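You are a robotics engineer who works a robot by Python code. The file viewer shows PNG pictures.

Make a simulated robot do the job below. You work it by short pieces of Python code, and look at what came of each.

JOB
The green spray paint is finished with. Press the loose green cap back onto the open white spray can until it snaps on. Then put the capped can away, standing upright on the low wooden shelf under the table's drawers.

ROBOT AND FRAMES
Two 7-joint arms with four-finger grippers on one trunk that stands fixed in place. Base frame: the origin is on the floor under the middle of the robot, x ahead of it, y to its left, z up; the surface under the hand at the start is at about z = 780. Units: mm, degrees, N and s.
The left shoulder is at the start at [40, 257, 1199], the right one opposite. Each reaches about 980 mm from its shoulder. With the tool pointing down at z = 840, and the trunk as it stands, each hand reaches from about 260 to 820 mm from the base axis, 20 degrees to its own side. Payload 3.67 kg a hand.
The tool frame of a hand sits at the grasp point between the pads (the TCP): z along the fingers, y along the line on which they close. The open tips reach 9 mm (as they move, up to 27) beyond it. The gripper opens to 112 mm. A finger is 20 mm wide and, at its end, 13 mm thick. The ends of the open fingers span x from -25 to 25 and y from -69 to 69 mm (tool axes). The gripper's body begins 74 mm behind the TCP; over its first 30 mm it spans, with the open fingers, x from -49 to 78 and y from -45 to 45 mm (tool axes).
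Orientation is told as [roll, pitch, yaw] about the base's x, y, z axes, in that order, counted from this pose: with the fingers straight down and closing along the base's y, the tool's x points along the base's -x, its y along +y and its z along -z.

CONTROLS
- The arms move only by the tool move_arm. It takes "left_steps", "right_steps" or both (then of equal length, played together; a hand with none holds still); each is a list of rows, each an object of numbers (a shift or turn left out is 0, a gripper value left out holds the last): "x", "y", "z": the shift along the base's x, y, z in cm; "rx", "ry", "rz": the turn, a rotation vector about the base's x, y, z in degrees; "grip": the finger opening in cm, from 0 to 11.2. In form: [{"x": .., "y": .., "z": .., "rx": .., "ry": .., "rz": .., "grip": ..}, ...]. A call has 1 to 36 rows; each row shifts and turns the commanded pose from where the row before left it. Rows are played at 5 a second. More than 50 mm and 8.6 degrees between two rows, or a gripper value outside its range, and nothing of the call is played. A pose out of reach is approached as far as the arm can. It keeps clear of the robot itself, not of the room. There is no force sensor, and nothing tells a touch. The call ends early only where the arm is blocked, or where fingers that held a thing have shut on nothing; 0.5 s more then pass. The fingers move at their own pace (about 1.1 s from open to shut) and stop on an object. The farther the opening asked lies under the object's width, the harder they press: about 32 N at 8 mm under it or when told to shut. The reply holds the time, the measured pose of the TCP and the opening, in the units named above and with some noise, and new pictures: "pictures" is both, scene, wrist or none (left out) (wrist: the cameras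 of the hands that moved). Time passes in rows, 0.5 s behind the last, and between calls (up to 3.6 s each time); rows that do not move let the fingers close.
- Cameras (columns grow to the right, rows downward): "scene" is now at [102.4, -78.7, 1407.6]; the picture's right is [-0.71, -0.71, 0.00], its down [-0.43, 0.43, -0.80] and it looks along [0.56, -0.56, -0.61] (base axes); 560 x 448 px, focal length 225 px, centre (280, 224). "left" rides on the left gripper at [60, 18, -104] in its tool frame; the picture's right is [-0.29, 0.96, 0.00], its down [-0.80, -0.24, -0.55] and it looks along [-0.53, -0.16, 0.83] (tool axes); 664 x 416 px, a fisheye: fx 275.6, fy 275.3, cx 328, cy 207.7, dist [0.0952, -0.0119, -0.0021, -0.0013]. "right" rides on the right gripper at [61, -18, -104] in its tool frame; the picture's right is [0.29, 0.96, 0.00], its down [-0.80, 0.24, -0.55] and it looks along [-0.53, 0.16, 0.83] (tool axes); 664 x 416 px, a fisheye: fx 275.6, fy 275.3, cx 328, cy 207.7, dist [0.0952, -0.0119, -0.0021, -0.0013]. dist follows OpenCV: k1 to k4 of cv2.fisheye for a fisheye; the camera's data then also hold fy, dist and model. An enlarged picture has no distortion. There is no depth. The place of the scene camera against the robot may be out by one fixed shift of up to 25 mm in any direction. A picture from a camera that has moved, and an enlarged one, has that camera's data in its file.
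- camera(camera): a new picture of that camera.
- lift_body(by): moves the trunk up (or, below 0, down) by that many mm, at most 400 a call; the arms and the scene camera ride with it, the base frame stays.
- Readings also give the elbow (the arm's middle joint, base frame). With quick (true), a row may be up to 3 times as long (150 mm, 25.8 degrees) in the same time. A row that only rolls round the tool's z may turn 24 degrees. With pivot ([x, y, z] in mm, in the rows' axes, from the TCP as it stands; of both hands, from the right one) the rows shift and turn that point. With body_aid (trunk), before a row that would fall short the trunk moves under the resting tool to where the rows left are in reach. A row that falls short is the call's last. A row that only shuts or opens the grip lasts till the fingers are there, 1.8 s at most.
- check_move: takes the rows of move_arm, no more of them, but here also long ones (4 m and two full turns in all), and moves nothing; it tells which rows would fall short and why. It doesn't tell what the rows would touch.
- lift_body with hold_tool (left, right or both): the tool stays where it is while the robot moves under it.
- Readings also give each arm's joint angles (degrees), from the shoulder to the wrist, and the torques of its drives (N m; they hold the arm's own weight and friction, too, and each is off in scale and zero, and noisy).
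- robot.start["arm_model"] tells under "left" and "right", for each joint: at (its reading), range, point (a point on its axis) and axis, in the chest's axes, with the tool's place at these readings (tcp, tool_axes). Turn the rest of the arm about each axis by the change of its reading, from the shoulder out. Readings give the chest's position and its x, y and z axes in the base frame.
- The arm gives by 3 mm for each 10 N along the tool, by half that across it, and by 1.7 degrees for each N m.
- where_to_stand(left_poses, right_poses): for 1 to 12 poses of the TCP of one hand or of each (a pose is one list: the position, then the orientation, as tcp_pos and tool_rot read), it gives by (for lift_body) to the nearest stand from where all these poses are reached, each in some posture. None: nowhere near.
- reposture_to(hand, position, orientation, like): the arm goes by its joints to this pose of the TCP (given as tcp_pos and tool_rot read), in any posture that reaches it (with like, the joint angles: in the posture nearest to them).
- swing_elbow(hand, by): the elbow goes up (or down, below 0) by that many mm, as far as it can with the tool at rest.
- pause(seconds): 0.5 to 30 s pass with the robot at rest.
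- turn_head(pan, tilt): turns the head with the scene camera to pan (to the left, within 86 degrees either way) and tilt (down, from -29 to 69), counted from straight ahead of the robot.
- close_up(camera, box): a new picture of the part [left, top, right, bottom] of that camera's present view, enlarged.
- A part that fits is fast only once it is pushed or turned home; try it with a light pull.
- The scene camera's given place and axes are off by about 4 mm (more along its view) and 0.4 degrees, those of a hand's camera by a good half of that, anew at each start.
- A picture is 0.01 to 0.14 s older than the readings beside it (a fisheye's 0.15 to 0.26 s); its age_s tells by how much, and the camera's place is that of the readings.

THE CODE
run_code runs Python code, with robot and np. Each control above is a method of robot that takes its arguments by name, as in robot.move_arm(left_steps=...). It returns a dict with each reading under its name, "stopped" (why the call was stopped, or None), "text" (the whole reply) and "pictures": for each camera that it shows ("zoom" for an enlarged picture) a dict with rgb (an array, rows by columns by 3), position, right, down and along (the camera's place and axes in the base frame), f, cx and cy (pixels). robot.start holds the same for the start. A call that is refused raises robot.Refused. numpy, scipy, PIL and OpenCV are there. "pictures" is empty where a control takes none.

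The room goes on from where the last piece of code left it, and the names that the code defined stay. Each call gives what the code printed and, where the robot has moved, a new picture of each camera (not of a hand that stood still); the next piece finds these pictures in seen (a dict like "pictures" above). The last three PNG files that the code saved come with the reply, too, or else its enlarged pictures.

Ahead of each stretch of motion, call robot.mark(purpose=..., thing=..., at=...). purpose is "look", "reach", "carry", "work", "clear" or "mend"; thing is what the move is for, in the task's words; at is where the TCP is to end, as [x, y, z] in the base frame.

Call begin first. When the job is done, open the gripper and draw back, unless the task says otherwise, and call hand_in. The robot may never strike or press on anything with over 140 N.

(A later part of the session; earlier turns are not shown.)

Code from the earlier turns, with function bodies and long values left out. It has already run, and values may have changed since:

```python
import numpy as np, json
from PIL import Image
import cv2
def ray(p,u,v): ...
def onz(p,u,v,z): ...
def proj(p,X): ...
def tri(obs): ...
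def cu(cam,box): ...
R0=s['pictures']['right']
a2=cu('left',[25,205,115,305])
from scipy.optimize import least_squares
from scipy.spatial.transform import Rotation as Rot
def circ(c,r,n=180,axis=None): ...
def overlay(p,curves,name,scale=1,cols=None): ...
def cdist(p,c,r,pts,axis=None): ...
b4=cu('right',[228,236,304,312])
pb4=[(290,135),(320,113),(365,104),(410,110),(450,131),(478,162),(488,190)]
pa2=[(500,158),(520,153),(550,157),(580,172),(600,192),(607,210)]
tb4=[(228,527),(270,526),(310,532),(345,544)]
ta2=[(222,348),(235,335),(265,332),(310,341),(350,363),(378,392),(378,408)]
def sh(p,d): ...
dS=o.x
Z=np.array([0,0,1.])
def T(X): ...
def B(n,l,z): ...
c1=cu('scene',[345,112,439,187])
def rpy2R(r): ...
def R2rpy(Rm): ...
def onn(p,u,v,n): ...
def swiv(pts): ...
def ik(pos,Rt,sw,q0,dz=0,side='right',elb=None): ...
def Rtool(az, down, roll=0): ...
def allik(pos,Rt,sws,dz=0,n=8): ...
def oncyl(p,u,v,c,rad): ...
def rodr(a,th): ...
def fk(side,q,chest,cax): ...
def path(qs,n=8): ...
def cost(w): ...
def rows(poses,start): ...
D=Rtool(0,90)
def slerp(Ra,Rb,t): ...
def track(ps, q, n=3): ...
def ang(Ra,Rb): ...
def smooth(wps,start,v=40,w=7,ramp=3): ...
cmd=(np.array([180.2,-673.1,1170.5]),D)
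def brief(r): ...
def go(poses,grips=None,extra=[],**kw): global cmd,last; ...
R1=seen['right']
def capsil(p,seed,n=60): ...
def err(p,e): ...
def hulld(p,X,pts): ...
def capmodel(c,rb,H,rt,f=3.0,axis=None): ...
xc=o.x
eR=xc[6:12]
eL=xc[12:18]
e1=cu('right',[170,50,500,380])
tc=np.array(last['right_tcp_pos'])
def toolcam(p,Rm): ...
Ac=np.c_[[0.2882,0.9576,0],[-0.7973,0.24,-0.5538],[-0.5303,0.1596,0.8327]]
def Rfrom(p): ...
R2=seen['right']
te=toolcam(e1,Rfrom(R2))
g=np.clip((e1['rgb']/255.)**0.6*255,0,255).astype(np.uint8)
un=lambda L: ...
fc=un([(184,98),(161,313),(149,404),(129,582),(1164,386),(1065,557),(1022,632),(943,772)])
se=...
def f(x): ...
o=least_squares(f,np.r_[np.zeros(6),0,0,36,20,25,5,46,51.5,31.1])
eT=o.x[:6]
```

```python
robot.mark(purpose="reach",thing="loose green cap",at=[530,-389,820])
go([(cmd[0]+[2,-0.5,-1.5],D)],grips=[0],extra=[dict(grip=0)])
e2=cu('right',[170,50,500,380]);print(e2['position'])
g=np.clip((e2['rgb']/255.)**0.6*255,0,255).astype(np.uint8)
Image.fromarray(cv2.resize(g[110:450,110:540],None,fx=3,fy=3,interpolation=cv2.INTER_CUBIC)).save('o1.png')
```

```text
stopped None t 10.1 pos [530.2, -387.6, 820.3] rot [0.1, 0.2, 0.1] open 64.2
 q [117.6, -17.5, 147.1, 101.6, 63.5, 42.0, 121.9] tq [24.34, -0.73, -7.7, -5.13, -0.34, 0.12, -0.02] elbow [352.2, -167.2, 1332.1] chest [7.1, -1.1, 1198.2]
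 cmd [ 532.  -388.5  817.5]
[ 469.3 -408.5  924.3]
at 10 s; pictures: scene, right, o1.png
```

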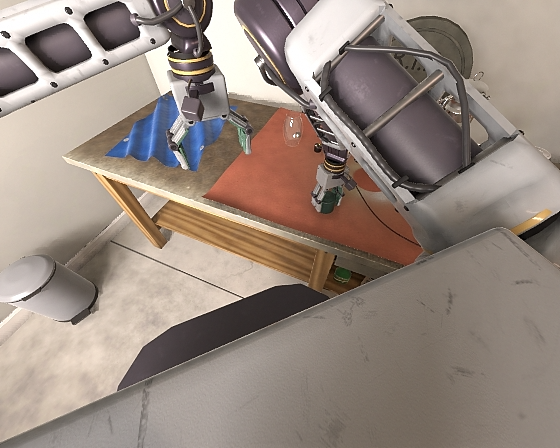

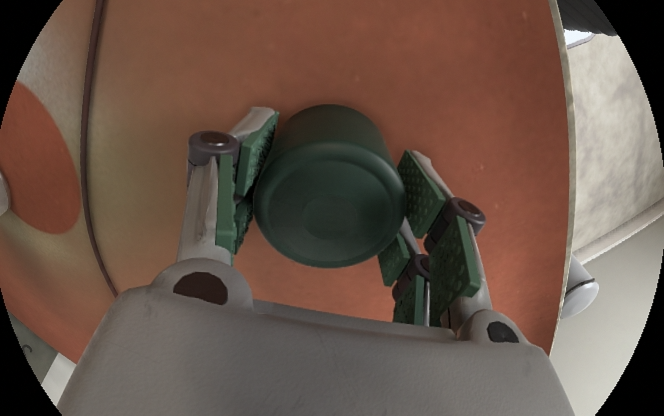

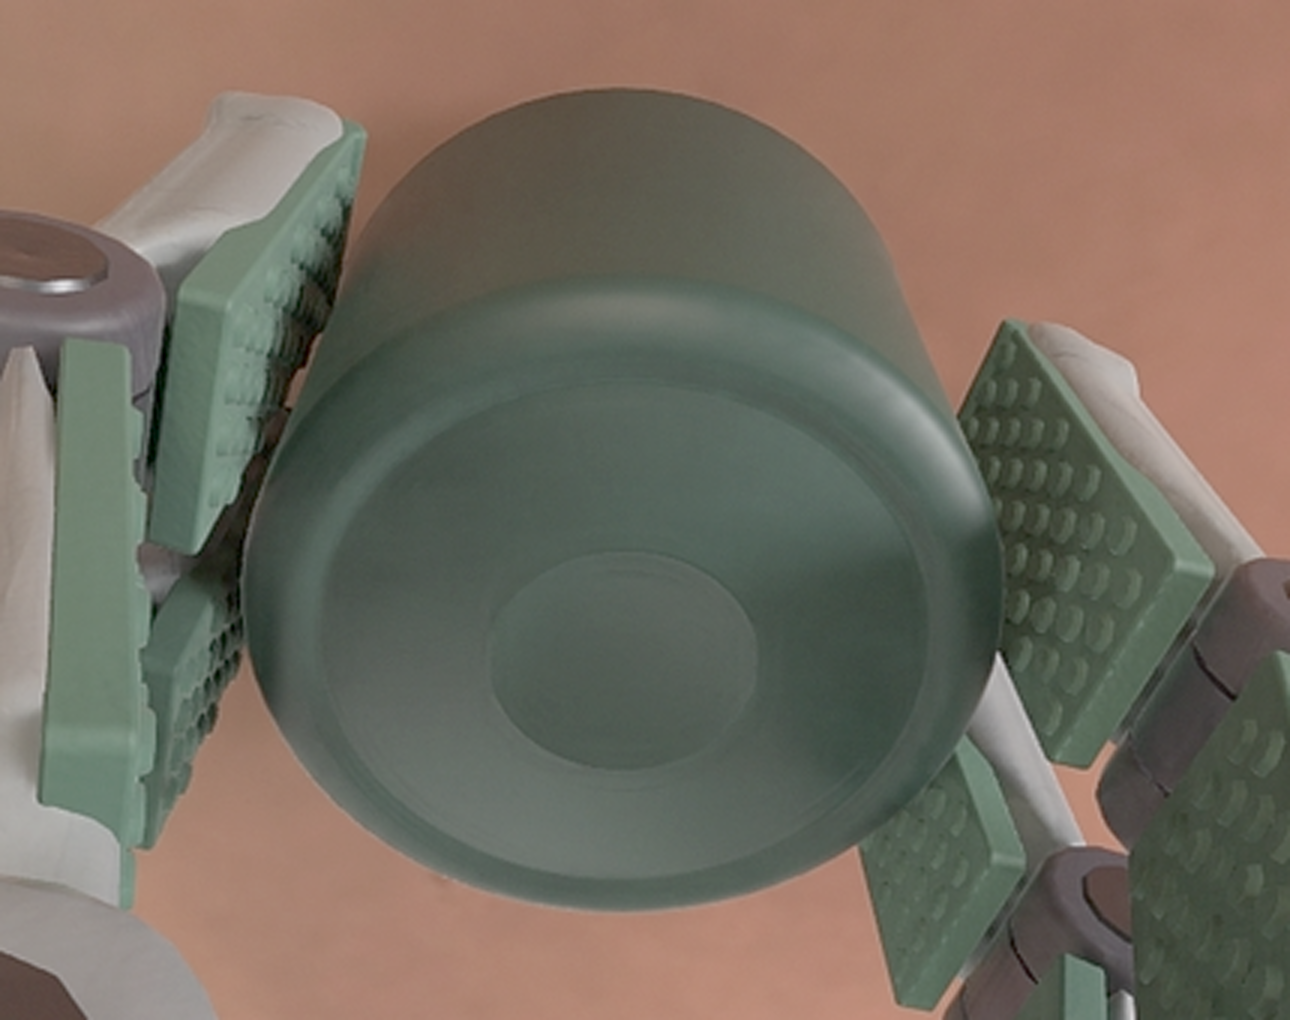

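```python
A2=err(a2,eL);B4=err(b4,eR)
f=lambda x:np.r_[cdist(B4,x[:3],x[3],pb4),cdist(A2,x[:3],x[3],pa2),cdist(B4,[x[0],x[1],x[4]],x[5],tb4),cdist(A2,[x[0],x[1],x[4]],x[5],ta2)]
o=least_squares(f,[615,-695,784,33,940,31]);print(o.x,np.abs(o.fun).max());cx,cy=o.x[:2]
d=ray(A2,203,451);P=A2['position'];t=((np.array([cx,cy])-P[:2])@d[:2])/(d[:2]@d[:2]);zn=(P+t*d)[2];print('nozzle',zn)
zt=zn+36+14
ps=smooth([([534,-398,865],D),([575,-545,zt-8],D),([cx,cy,zt],D)],cmd)
chk=robot.check_move(right_steps=rows(ps,cmd))['text'];print(len(ps),chk)
if 'every row' in chk:
    robot.mark(purpose="carry",thing="loose green cap",at=[float(cx),float(cy),972])
    go(ps)
    f1=cu('right',[170,50,500,380]);f2=cu('left',[10,215,120,325]);f3=cu('scene',[350,90,444,165])
```

```text
[ 617.87 -693.13  789.48   32.63  937.35   32.57] 3.300139265154955
nozzle 980.9395420909825
14 every row is in reach
stopped None t 14.1 pos [616.4, -691.2, 1033.8] rot [0.0, 0.0, 0.0] open 64.2
 q [112.6, 17.6, 123.5, 45.4, 45.9, 79.8, 127.8] tq [26.53, -7.29, -6.42, -9.56, -0.32, 0.14, 0.0] elbow [350.6, -387.9, 1308.6] chest [6.4, -2.6, 1198.6]
 cmd [ 617.87 -693.13 1030.94]
at 14 s; pictures: scene, right, 059_zoom.png, 060_zoom.png, 061_zoom.png
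```

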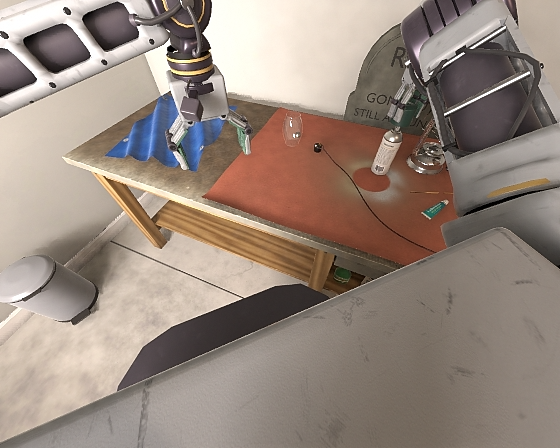

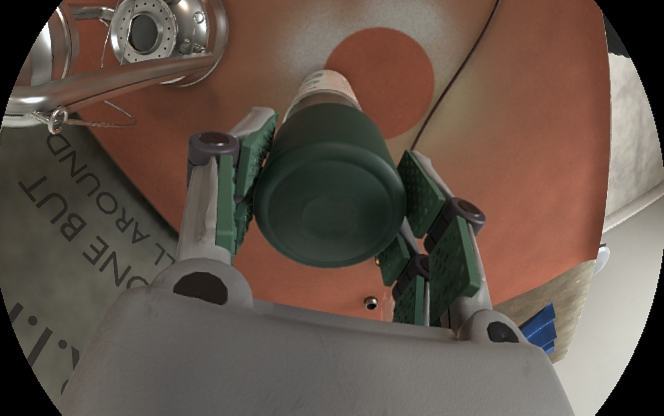

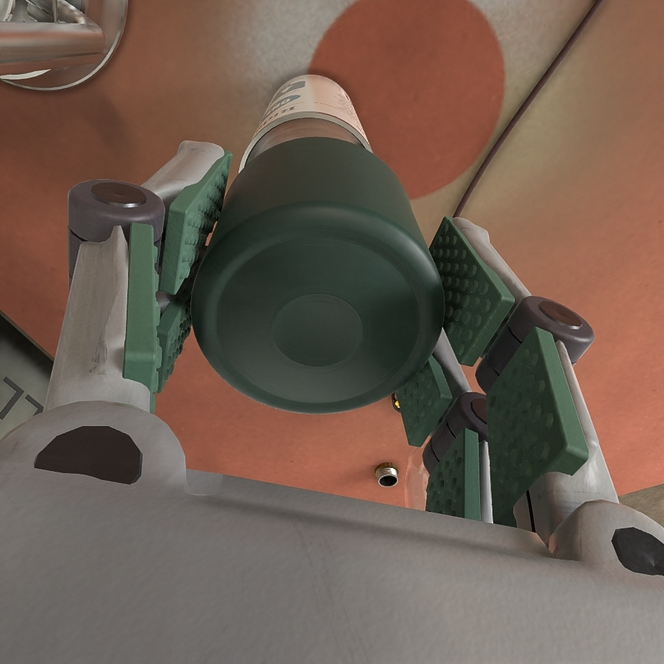

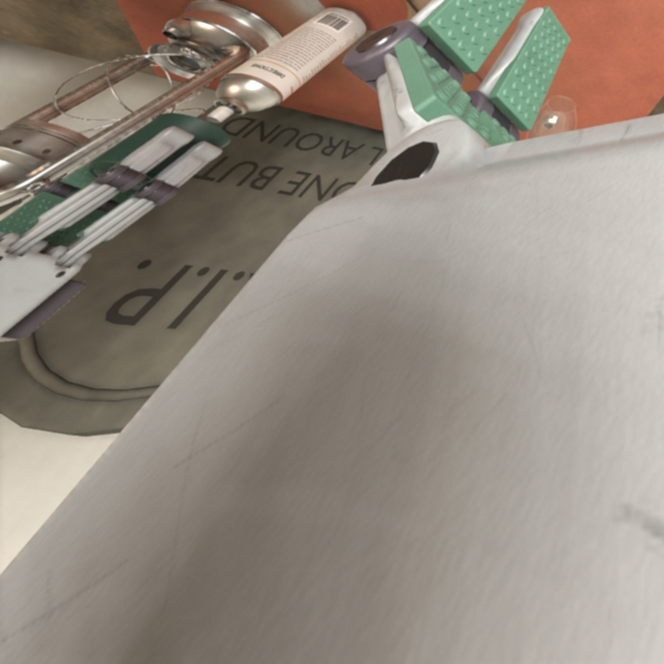

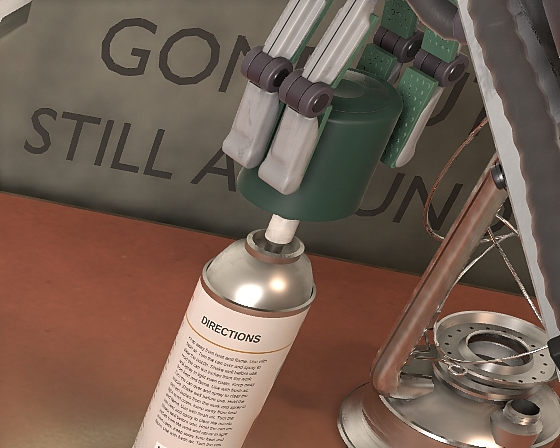

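```python
def rect(p,c,w=55,z0=890,z1=1060,k=5):
    # picture laid on the upright plane through c that faces the camera; k px per mm
    d=np.array([c[0],c[1],0.])-p['position']*[1,1,0];d/=np.linalg.norm(d);rt=np.cross(d,Z)
    us=np.arange(-w,w,1/k);zs=np.arange(z1,z0,-1/k);U,ZZ=np.meshgrid(us,zs)
    X=np.array([c[0],c[1],0.])+U.reshape(-1,1)*rt+ZZ.reshape(-1,1)*Z
    q=proj(p,X).astype(np.float32).reshape(*U.shape,2)
    im=cv2.remap(np.ascontiguousarray(p['rgb']),q[...,0],q[...,1],cv2.INTER_CUBIC)
    im=np.clip((im/255.)**0.75*255,0,255).astype(np.uint8)
    return im,rt
g1=cu('right',[270,50,380,160]);g2=cu('left',[18,250,72,320]);g3=cu('scene',[366,98,436,154])
i2,r2=rect(err(g2,eL),[cx,cy]);i3,r3=rect(sh(g3,dS),[cx,cy]);print(r2,r3)
Image.fromarray(np.hstack([i2,i3])).save('o1.png');Image.fromarray(g1['rgb']).save('o2.png');Image.fromarray(g2['rgb']).save('o3.png')
```

```text
[-0.97 -0.26  0.  ] [-0.78 -0.63  0.  ]
at 14 s; pictures: o1.png, o2.png, o3.png
```

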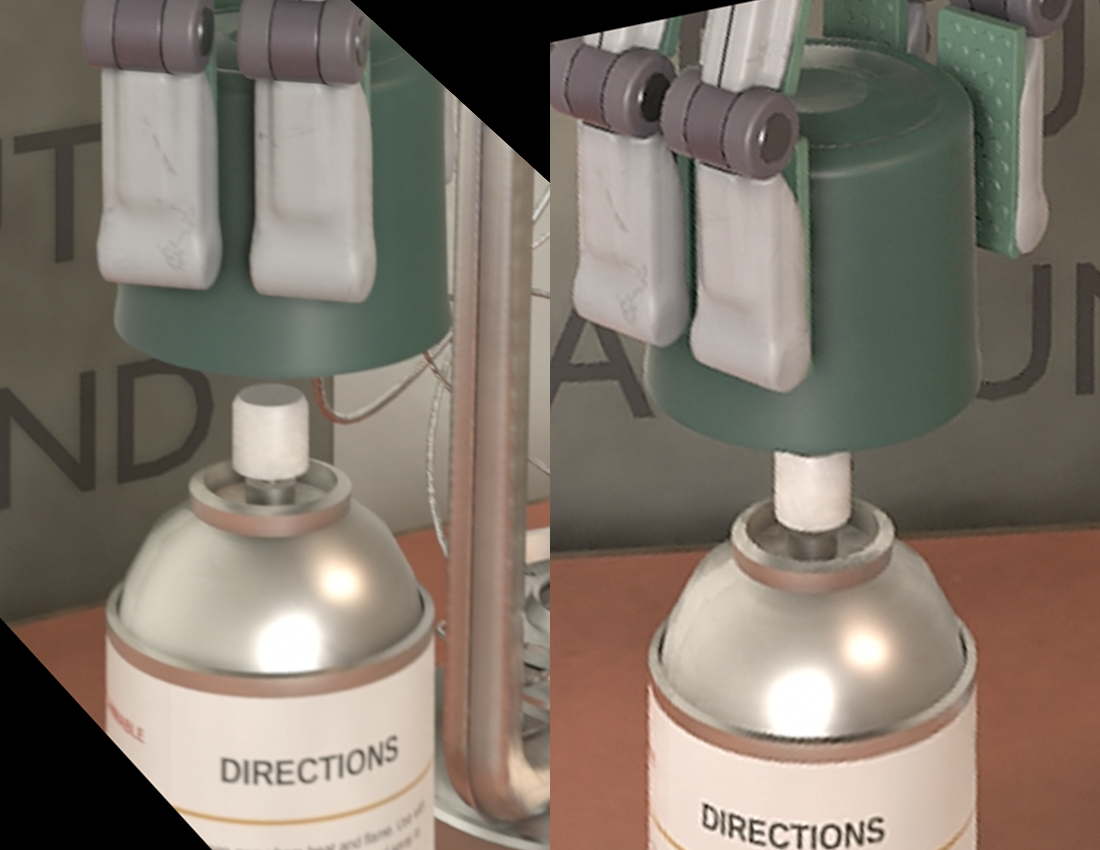

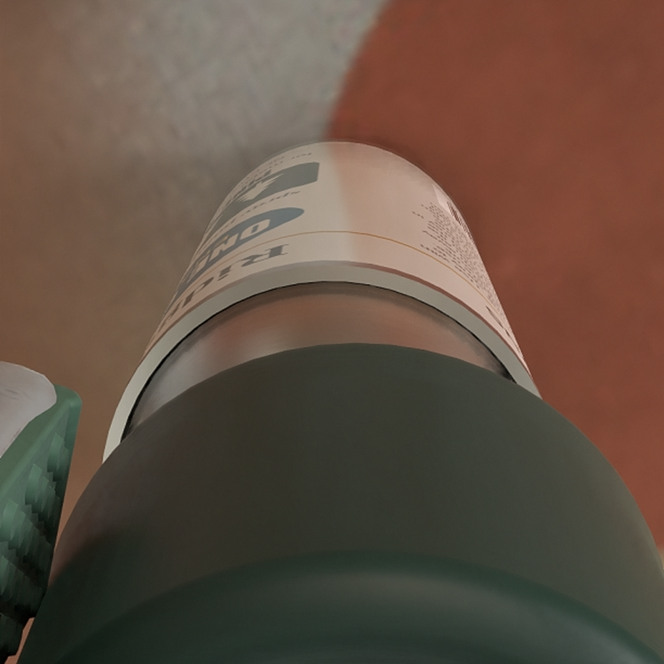

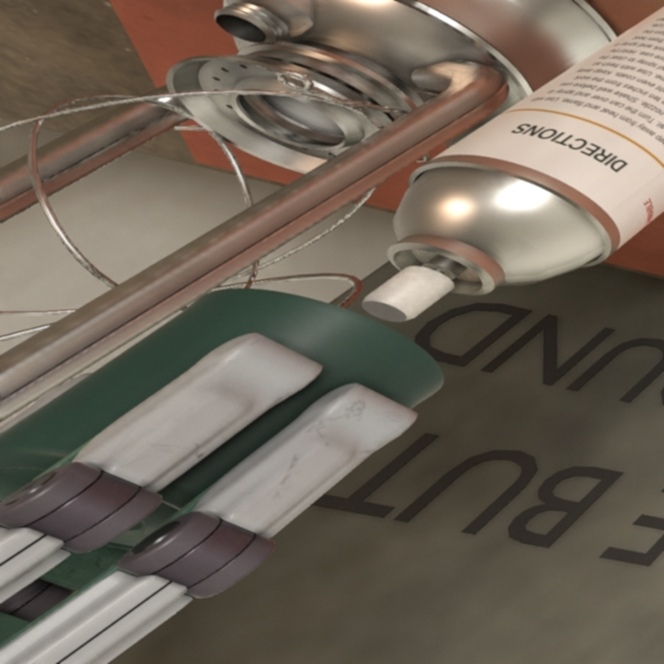

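```python
R3=seen['right'];tg=err(toolcam(g1,Rfrom(R3)),eT);print(R2rpy(Rfrom(R3)),R3['position'])
capb_px=[(60,528),(104,463),(165,405),(230,369),(290,350),(355,343),(420,349),(480,367),(540,398),(600,452),(640,507)]
rim_px=[(104,457),(113,417),(135,372),(170,330),(215,295),(270,272),(330,265),(390,273),(440,293),(490,330),(525,372)]
oc=least_squares(lambda x:cdist(tg,[x[0],x[1],36],33.5,capb_px),[0,0.]);print('cap',oc.x,np.abs(oc.fun).max())
for z in [93,95,97]:
    o=least_squares(lambda x:cdist(tg,[x[0],x[1],z],32.6,rim_px),[-3,-4.]);print('rim',z,o.x,np.abs(o.fun).max())
o=least_squares(lambda x:cdist(tg,[x[0],x[1],247],32.6,[(250,172),(290,148),(340,139),(390,148),(430,172),(460,207)]),[-3,-4.]);print('foot',o.x,np.abs(o.fun).max())
```

```text
[0.07 0.17 0.  ] [ 555.6 -710.  1137.6]
cap [-0.5  -0.05] 3.348523280870577
rim 93 [-3.69 -2.16] 4.469991823789821
rim 95 [-4.   -2.17] 3.365625796567811
rim 97 [-4.3  -2.19] 2.2524423469628396
foot [-5.22 -1.54] 0.3933616008682808
at 14 s; pictures: none, as the robot has not moved
```

```python
robot.mark(purpose="carry",thing="loose green cap",at=[620,-694,974])
c0=cmd[0].copy()
go(smooth([(c0+[3.0,-2.7,-16],D),(c0+[3.2,-2.9,-48],D)],cmd,v=14,ramp=1))
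g1=cu('right',[270,50,380,160]);g2=cu('left',[18,250,72,320]);g3=cu('scene',[366,98,436,154])
i2,r2=rect(err(g2,eL),[cx,cy],z0=880,z1=1020);i3,r3=rect(sh(g3,dS),[cx,cy],z0=880,z1=1020)
Image.fromarray(np.hstack([i2,i3])).save('o1.png');Image.fromarray(g1['rgb']).save('o2.png')
free=last
```

```text
stopped None t 15.5 pos [618.5, -694.2, 986.3] rot [0.1, 0.1, -0.1] open 64.2
 q [109.0, 19.3, 126.8, 44.3, 45.6, 76.2, 128.2] tq [27.49, -7.04, -6.46, -9.64, -0.32, 0.11, 0.03] elbow [351.1, -397.2, 1285.4] chest [6.4, -2.6, 1198.4]
 cmd [ 621.07 -696.03  982.94]
at 15 s; pictures: scene, right, o1.png, o2.png
```

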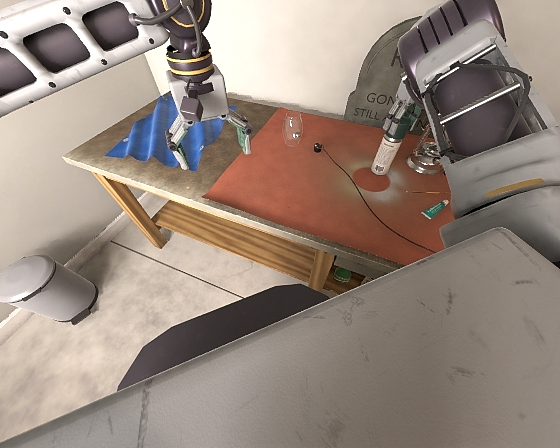

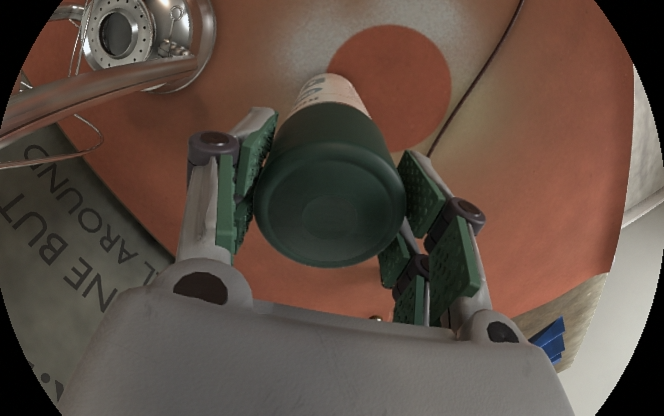

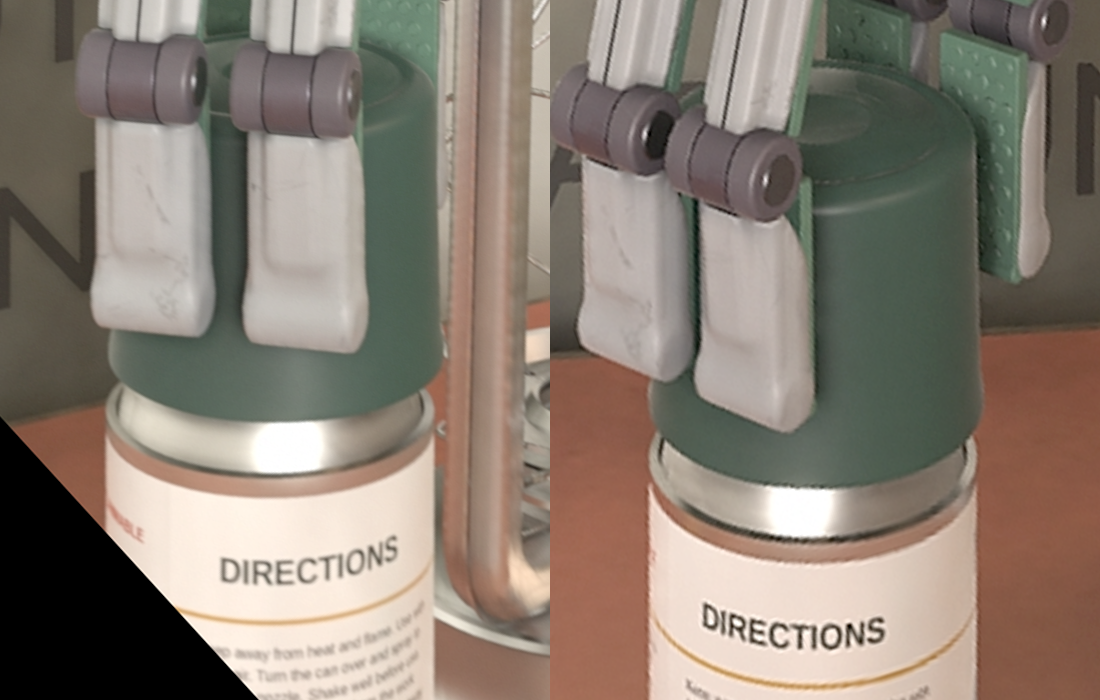

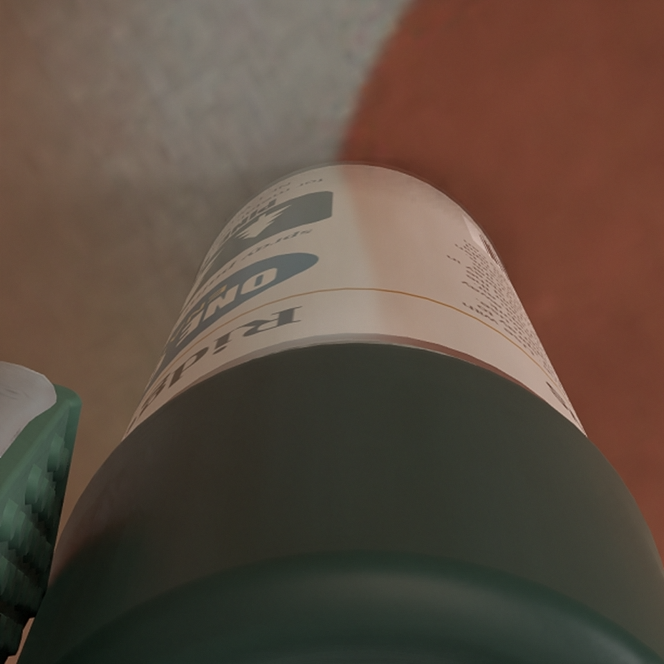

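```python
robot.mark(purpose="work",thing="green cap on the white spray can",at=[620,-694,970])
c0=cmd[0].copy()
go([(c0+[1.1,0,-z],D) for z in (3,7,10,13,16,19,22)])
def look2(z0=880,z1=1020):
    global g1,g2,g3
    g1=cu('right',[170,50,500,380]);g2=cu('left',[18,250,72,320]);g3=cu('scene',[358,106,440,172])
    i2,r2=rect(err(g2,eL),[cx,cy],z0=z0,z1=z1);i3,r3=rect(sh(g3,dS),[cx,cy],z0=z0,z1=z1)
    Image.fromarray(np.hstack([i2,i3])).save('o1.png');Image.fromarray(g1['rgb']).save('o2.png');print(g1['position'])
def force(a,b):
    tc,Rm,pts,axs=fk('right',a['right_joint angles'],a['chest position'],a['chest axes'])
    J=np.cross(axs,(tc-pts)/1000);dt=np.array(a['right_joint torques'])-np.array(b['right_joint torques'])
    return np.linalg.lstsq(J,dt,rcond=None)[0]
look2();print('force',force(last,free))
```

```text
stopped None t 17.4 pos [622.3, -692.3, 972.4] rot [0.9, -0.7, 0.3] open 64.2
 q [105.6, 19.7, 124.6, 42.2, 50.9, 76.9, 127.3] tq [16.98, -1.45, -4.46, -2.53, -1.47, -0.65, -0.01] elbow [352.7, -398.5, 1268.3] chest [4.7, -1.5, 1198.0]
 cmd [ 622.17 -696.03  960.94]
[ 561.8 -713.  1075.8]
force [ -3.9   -3.76 -17.58]
at 18 s; pictures: scene, right, o1.png, o2.png
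```

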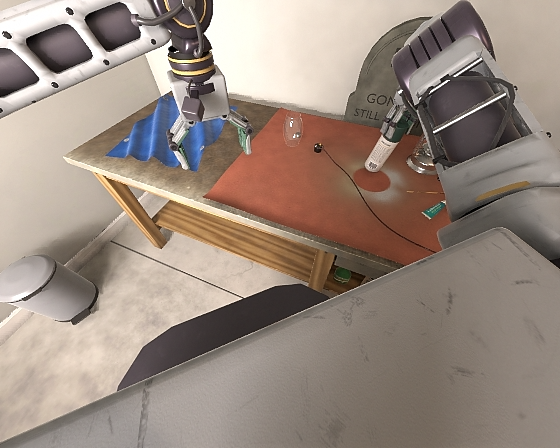

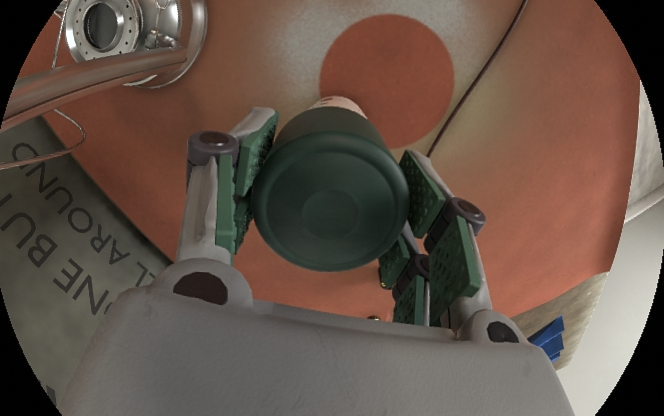

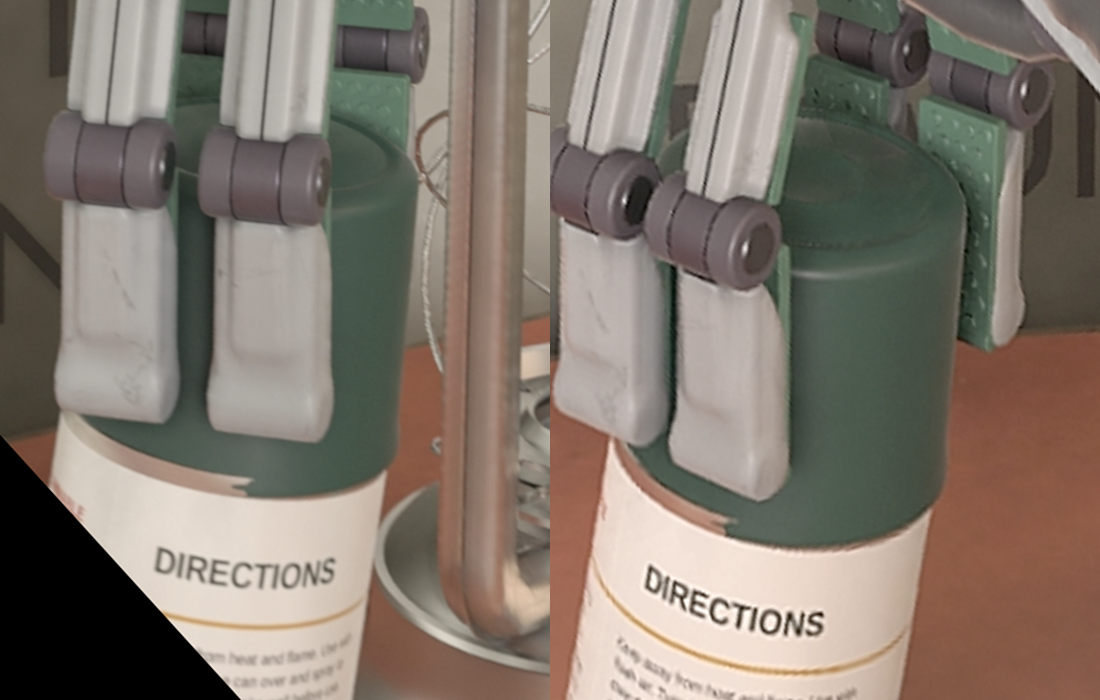

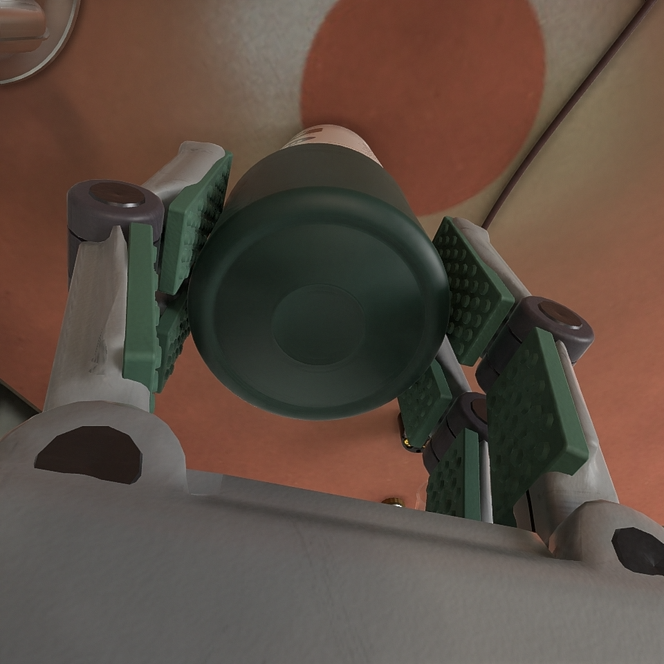

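```python
def look3(k=4):
    global h1,h2,h3
    h2=cu('left',[22,208,116,312]);h3=cu('scene',[335,98,445,186]);h1=cu('right',[270,50,380,160])
    i2,r2=rect(err(h2,eL),[cx,cy],w=80,z0=750,z1=1020,k=k);i3,r3=rect(sh(h3,dS),[cx,cy],w=80,z0=750,z1=1020,k=k)
    Image.fromarray(np.hstack([i2,i3])).save('o1.png');Image.fromarray(h1['rgb']).save('o2.png');print(h1['position'])
look3()
i2,_=rect(err(a2,eL),[cx,cy],w=80,z0=750,z1=1020,k=4);i3,_=rect(sh(c1,dS),[cx,cy],w=80,z0=750,z1=1020,k=4)
Image.fromarray(np.hstack([i2,i3])).save('o3.png')
```

```text
[ 561.8 -713.1 1075.8]
at 18 s; pictures: o1.png, o2.png, o3.png
```

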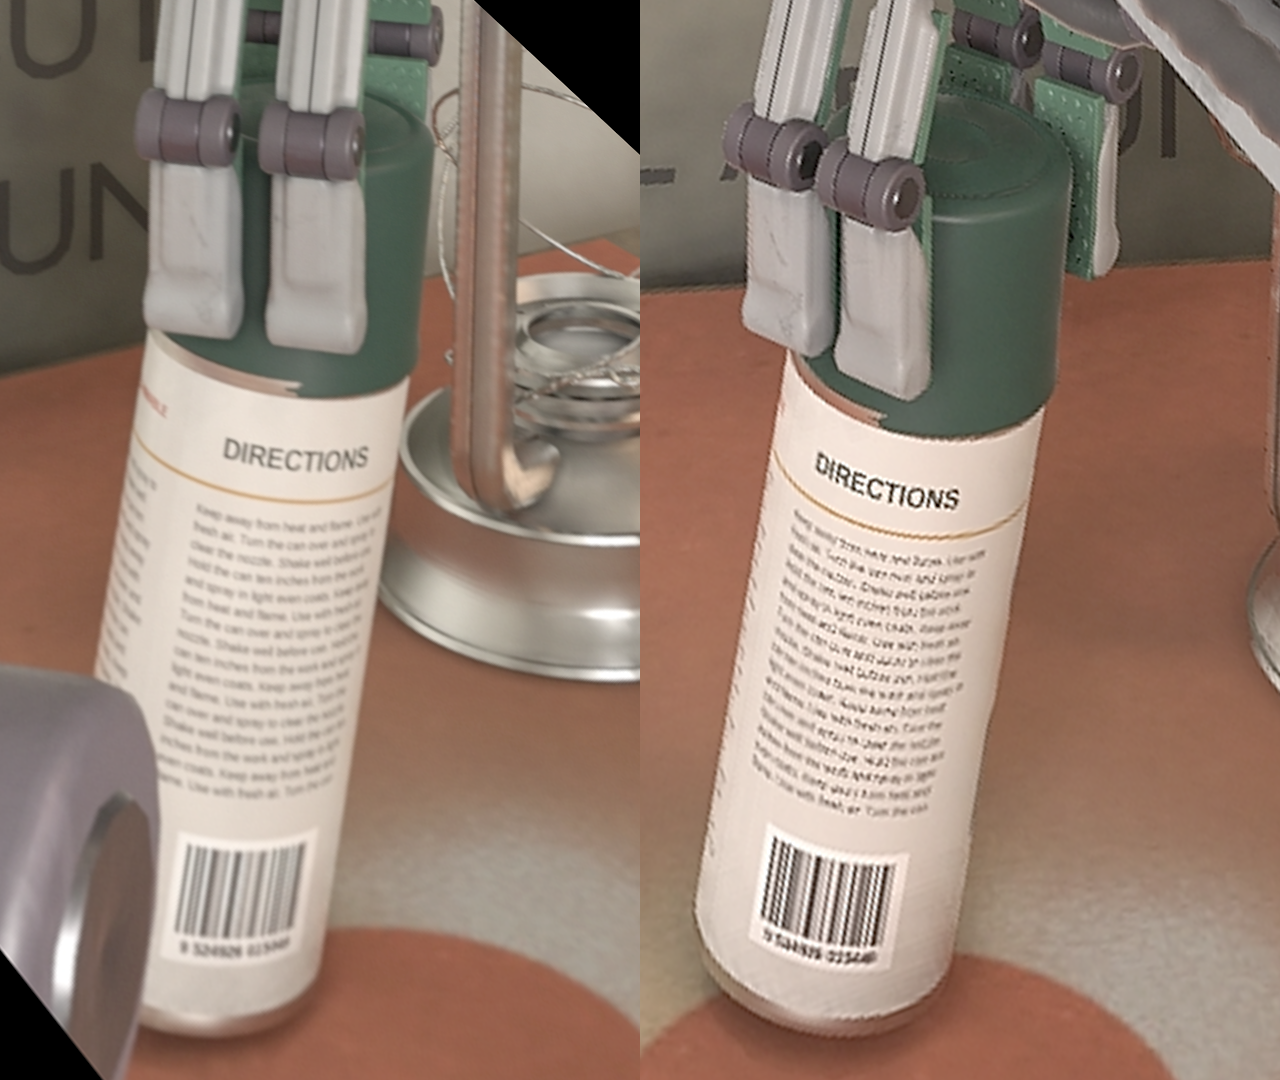

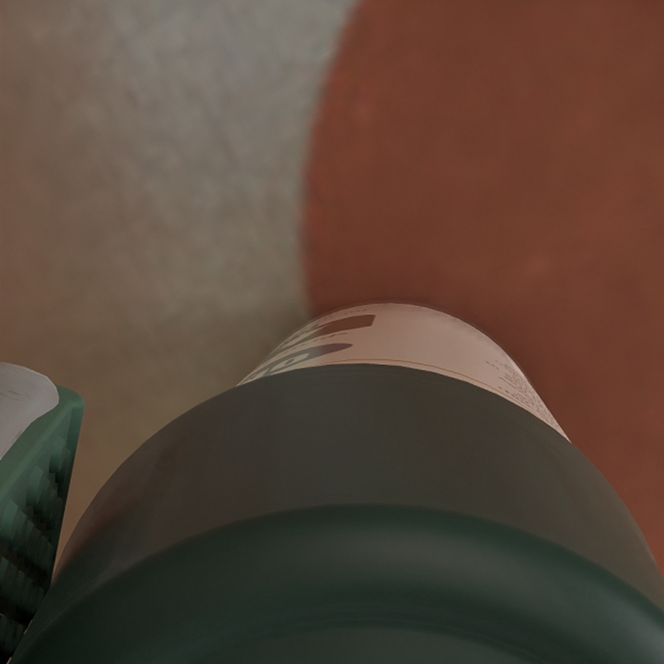

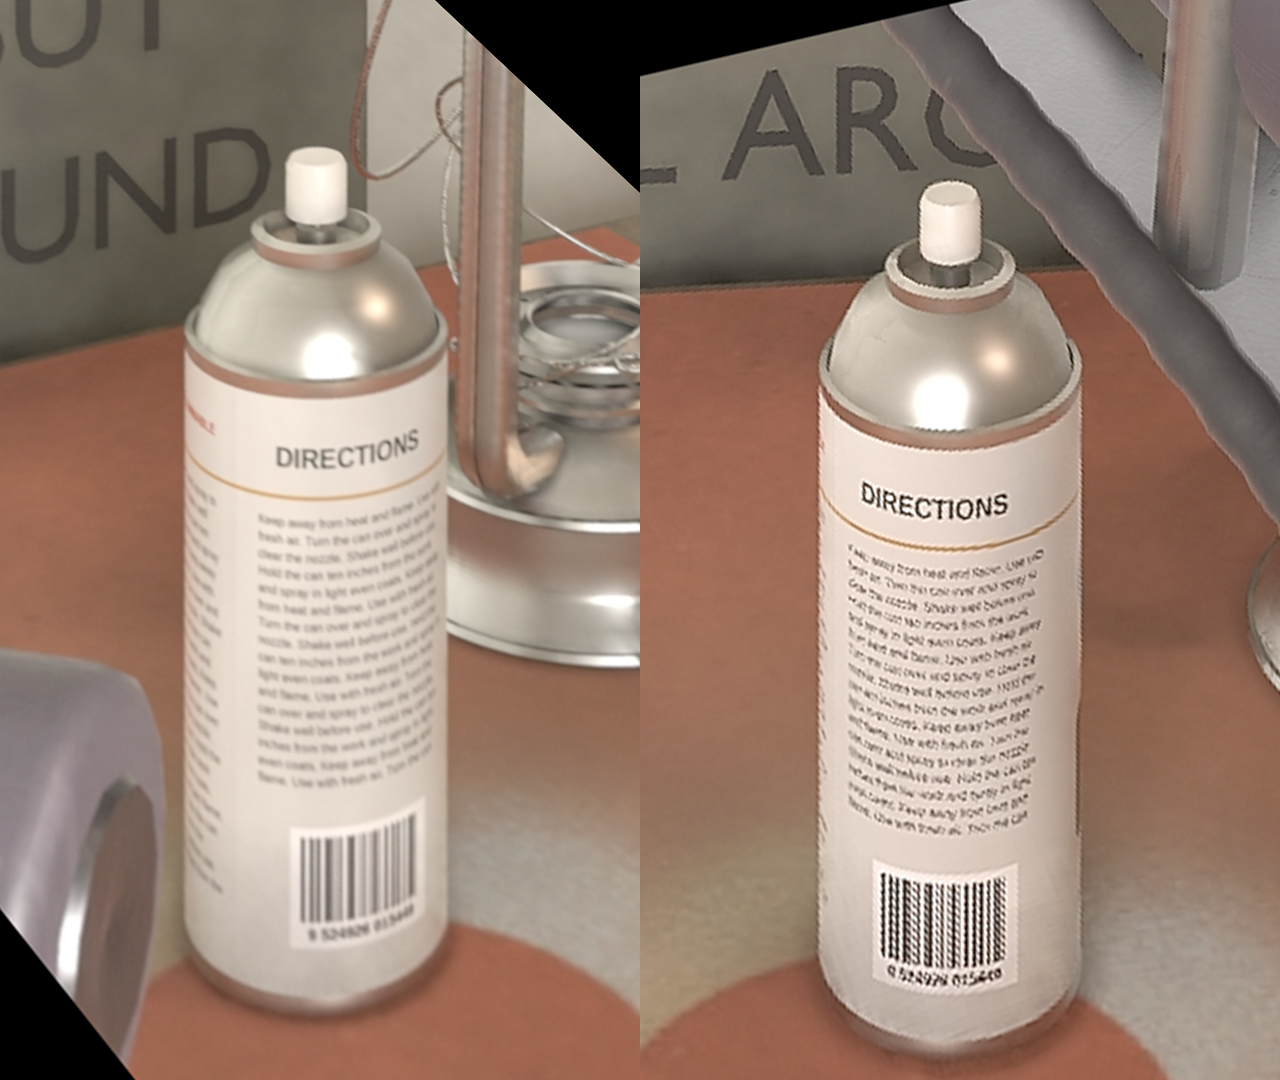

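```python
robot.mark(purpose="work",thing="green cap on the white spray can",at=[621,-694,981])
c0=cmd[0].copy()
go([(c0+[0,0,z],D) for z in (3,6,9,12,15,17)])
look3();print('force',force(last,free))
```

```text
stopped None t 19.0 pos [620.9, -694.1, 981.6] rot [0.0, 0.1, 0.1] open 64.2
 q [106.7, 18.5, 123.5, 43.7, 50.3, 77.1, 127.2] tq [26.21, -5.65, -6.98, -8.67, -0.47, 0.16, 0.03] elbow [353.5, -395.1, 1274.0] chest [6.8, -2.8, 1197.9]
 cmd [ 622.17 -696.03  977.94]
[ 558.5 -712.8 1084. ]
force [-1.33 -1.3  -1.6 ]
at 19 s; pictures: scene, right, o1.png, o2.png
```

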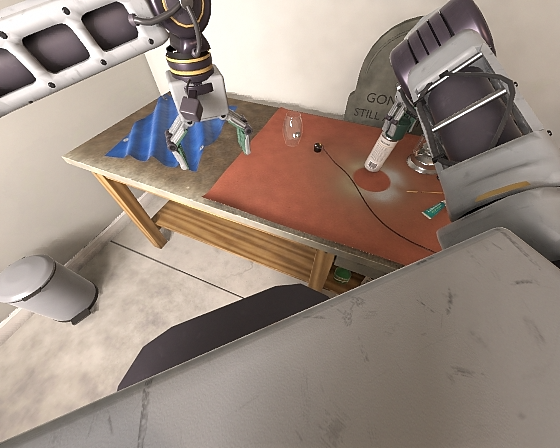

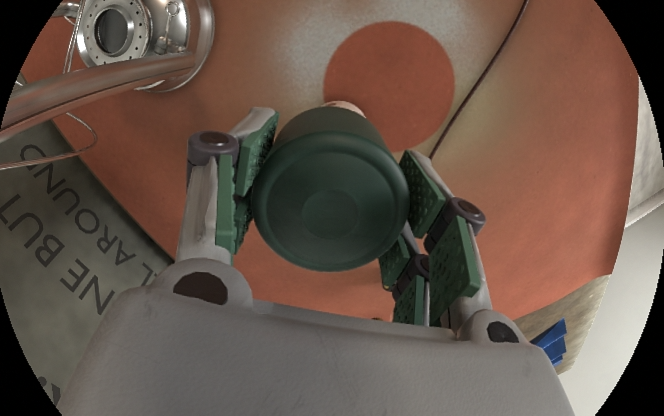

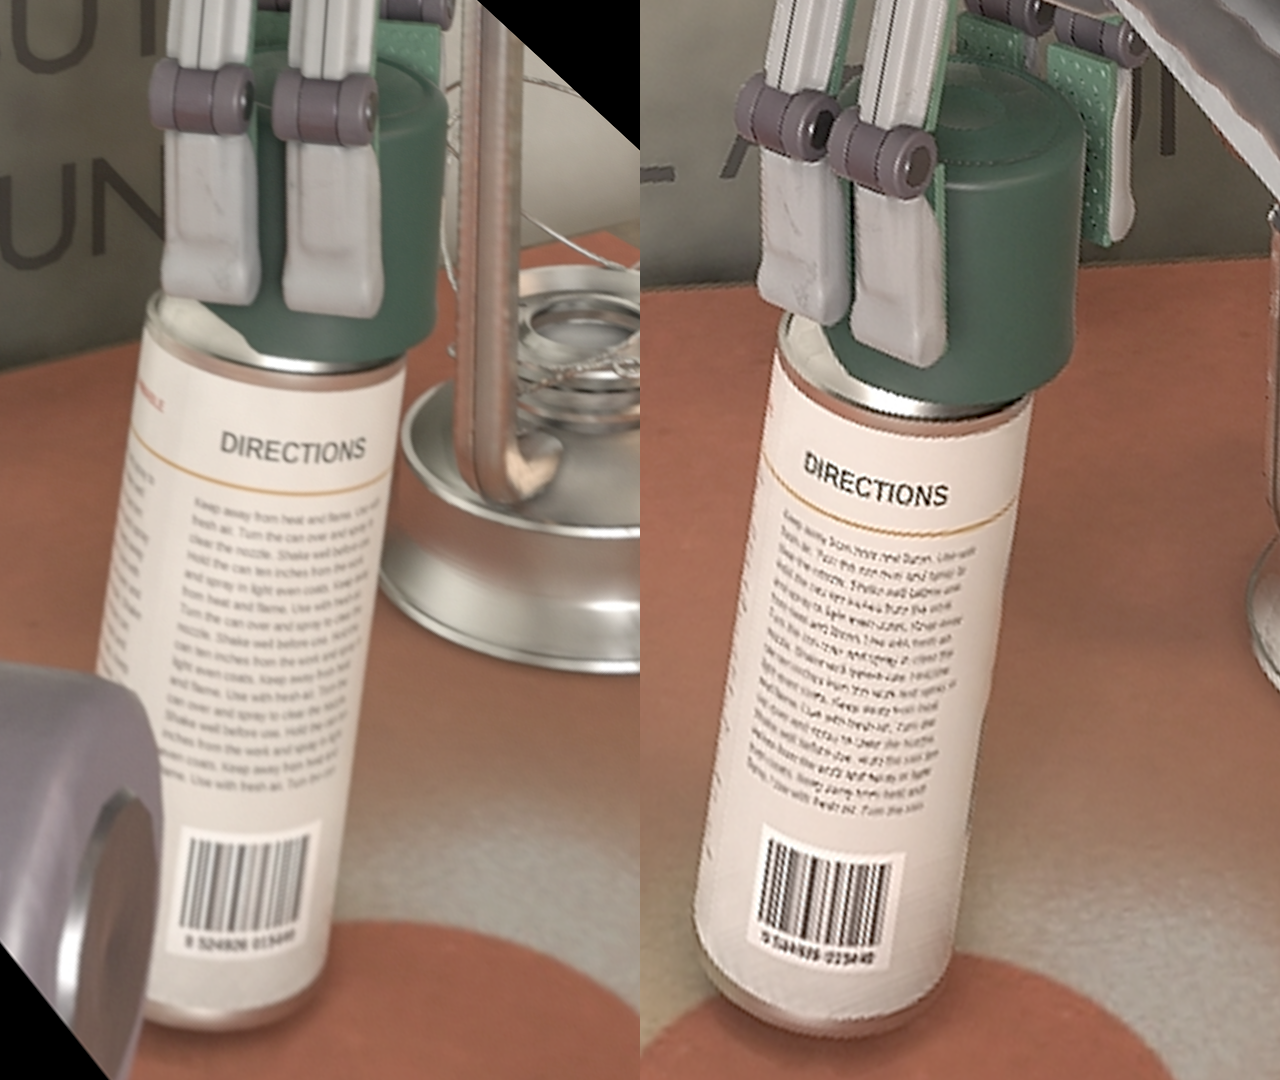

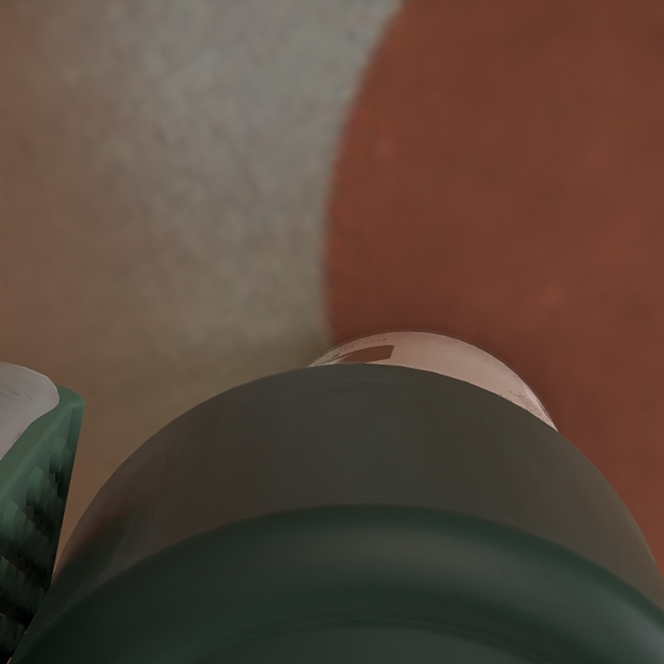

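```python
R4=seen['right']
e3=cu('right',[170,50,500,380])
def big(p,name):
    g=np.clip((p['rgb']/255.)**0.6*255,0,255).astype(np.uint8)
    Image.fromarray(cv2.resize(g[110:450,110:540],None,fx=3,fy=3,interpolation=cv2.INTER_CUBIC)).save(name)
big(e3,'o1.png')
th1=err(toolcam(h1,Rfrom(R4)),eT)
o=least_squares(lambda x:cdist(th1,[x[0],x[1],190],32.6,[(312,365),(350,341),(405,331),(460,341),(510,372),(555,425)],axis=[-0.13,0.06,1]),[-30,14.]);print('foot',o.x,np.abs(o.fun).max())
```

```text
foot [-27.65  19.41] 2.6313449259163297
at 19 s; pictures: o1.png
```

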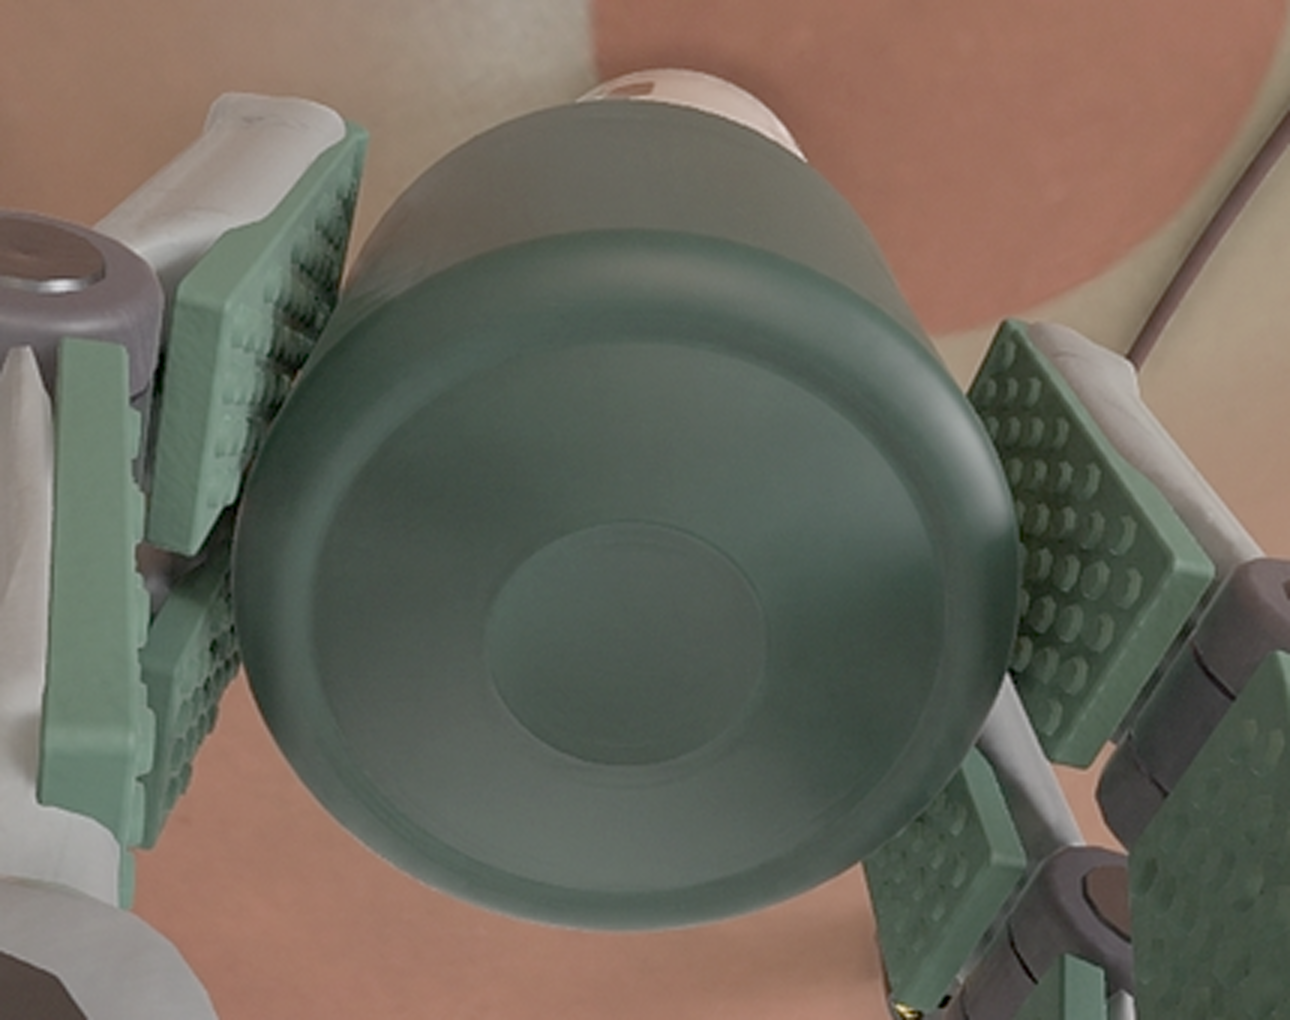

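```python
TE=err(te,eT)
# reference (level on the table) and present outlines
ref=dict(bot=un([(358,245),(400,182),(460,131),(540,97),(625,87),(710,99),(790,138),(850,192),(885,250)]),
 top=un([(243,575),(258,690),(315,785),(400,855),(500,896),(625,911),(750,893),(860,843),(950,757),(995,660),(1003,580)]),
 dot=un([(489,655),(530,580),(622,551),(715,580),(758,660),(715,740),(622,769),(530,740)]))
now=dict(bot=un([(355,272),(400,205),(470,146),(550,109),(630,99),(720,113),(800,157),(860,217),(890,268)]),
 top=un([(233,575),(250,690),(310,795),(400,870),(500,914),(625,930),(750,912),(860,860),(960,762),(1008,665),(1020,575)]),
 dot=un([(485,642),(528,554),(626,520),(725,555),(768,642),(725,730),(626,765),(528,730)]))
def capres(ob,c,a,rb,H,rt,rd,hd):
    a=np.array(a,float);a/=np.linalg.norm(a)
    M=capmodel(c,rb,H,rt,f=4,axis=a)
    return np.r_[hulld(TE,circ(c,rb,180,a),ob['bot']),hulld(TE,M,ob['top']),hulld(TE,circ(c+a*hd,rd,90,a),ob['dot'])]
o=least_squares(lambda x:capres(ref,x[:3],[0,0,-1],33.4,*x[3:]),[0,0,36,51.5,31.3,10.5,51]);print(o.x,np.abs(o.fun).max());shape=[33.4,*o.x[3:]];cref=o.x[:3]
o=least_squares(lambda x:capres(now,x[:3],[x[3],x[4],-1],*shape),[*cref,0,0]);print(o.x[:3],np.degrees(np.arctan(o.x[3:])),np.abs(o.fun).max());cnow=o.x
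```

```text
[-1.91  0.38 41.42 54.94 32.26 11.19 55.5 ] 0.5636858938652267
[-3.02  1.07 38.33] [ 5.03 -1.65] 0.9812731753030448
at 19 s; pictures: none, as the robot has not moved
```

```python
D2=Rot.from_rotvec(np.radians([-1.4,5.0,0])).as_matrix()@D
ps=smooth([([652,-679.3,980],D2)],cmd,v=5,w=1,ramp=1)
chk=robot.check_move(right_steps=rows(ps+[(np.array([652,-679.3,945]),D2)],cmd))['text'];print(len(ps),chk)
if 'every row' in chk:
    robot.mark(purpose="mend",thing="white spray can",at=[650,-677.5,983])
    go(ps);look3()
```

```text
8 every row is in reach
stopped None t 21.2 pos [652.6, -680.9, 982.3] rot [-1.3, 5.0, -0.3] open 64.2
 q [97.8, 24.9, 123.0, 20.0, 49.2, 87.7, 139.4] tq [28.2, -3.8, -3.57, -7.66, -0.29, 0.15, -0.09] elbow [344.4, -428.6, 1222.3] chest [6.9, -3.0, 1197.9]
 cmd [ 652.  -679.3  980. ]
[ 600.2 -696.  1091.7]
at 21 s; pictures: scene, right, o1.png, o2.png
```

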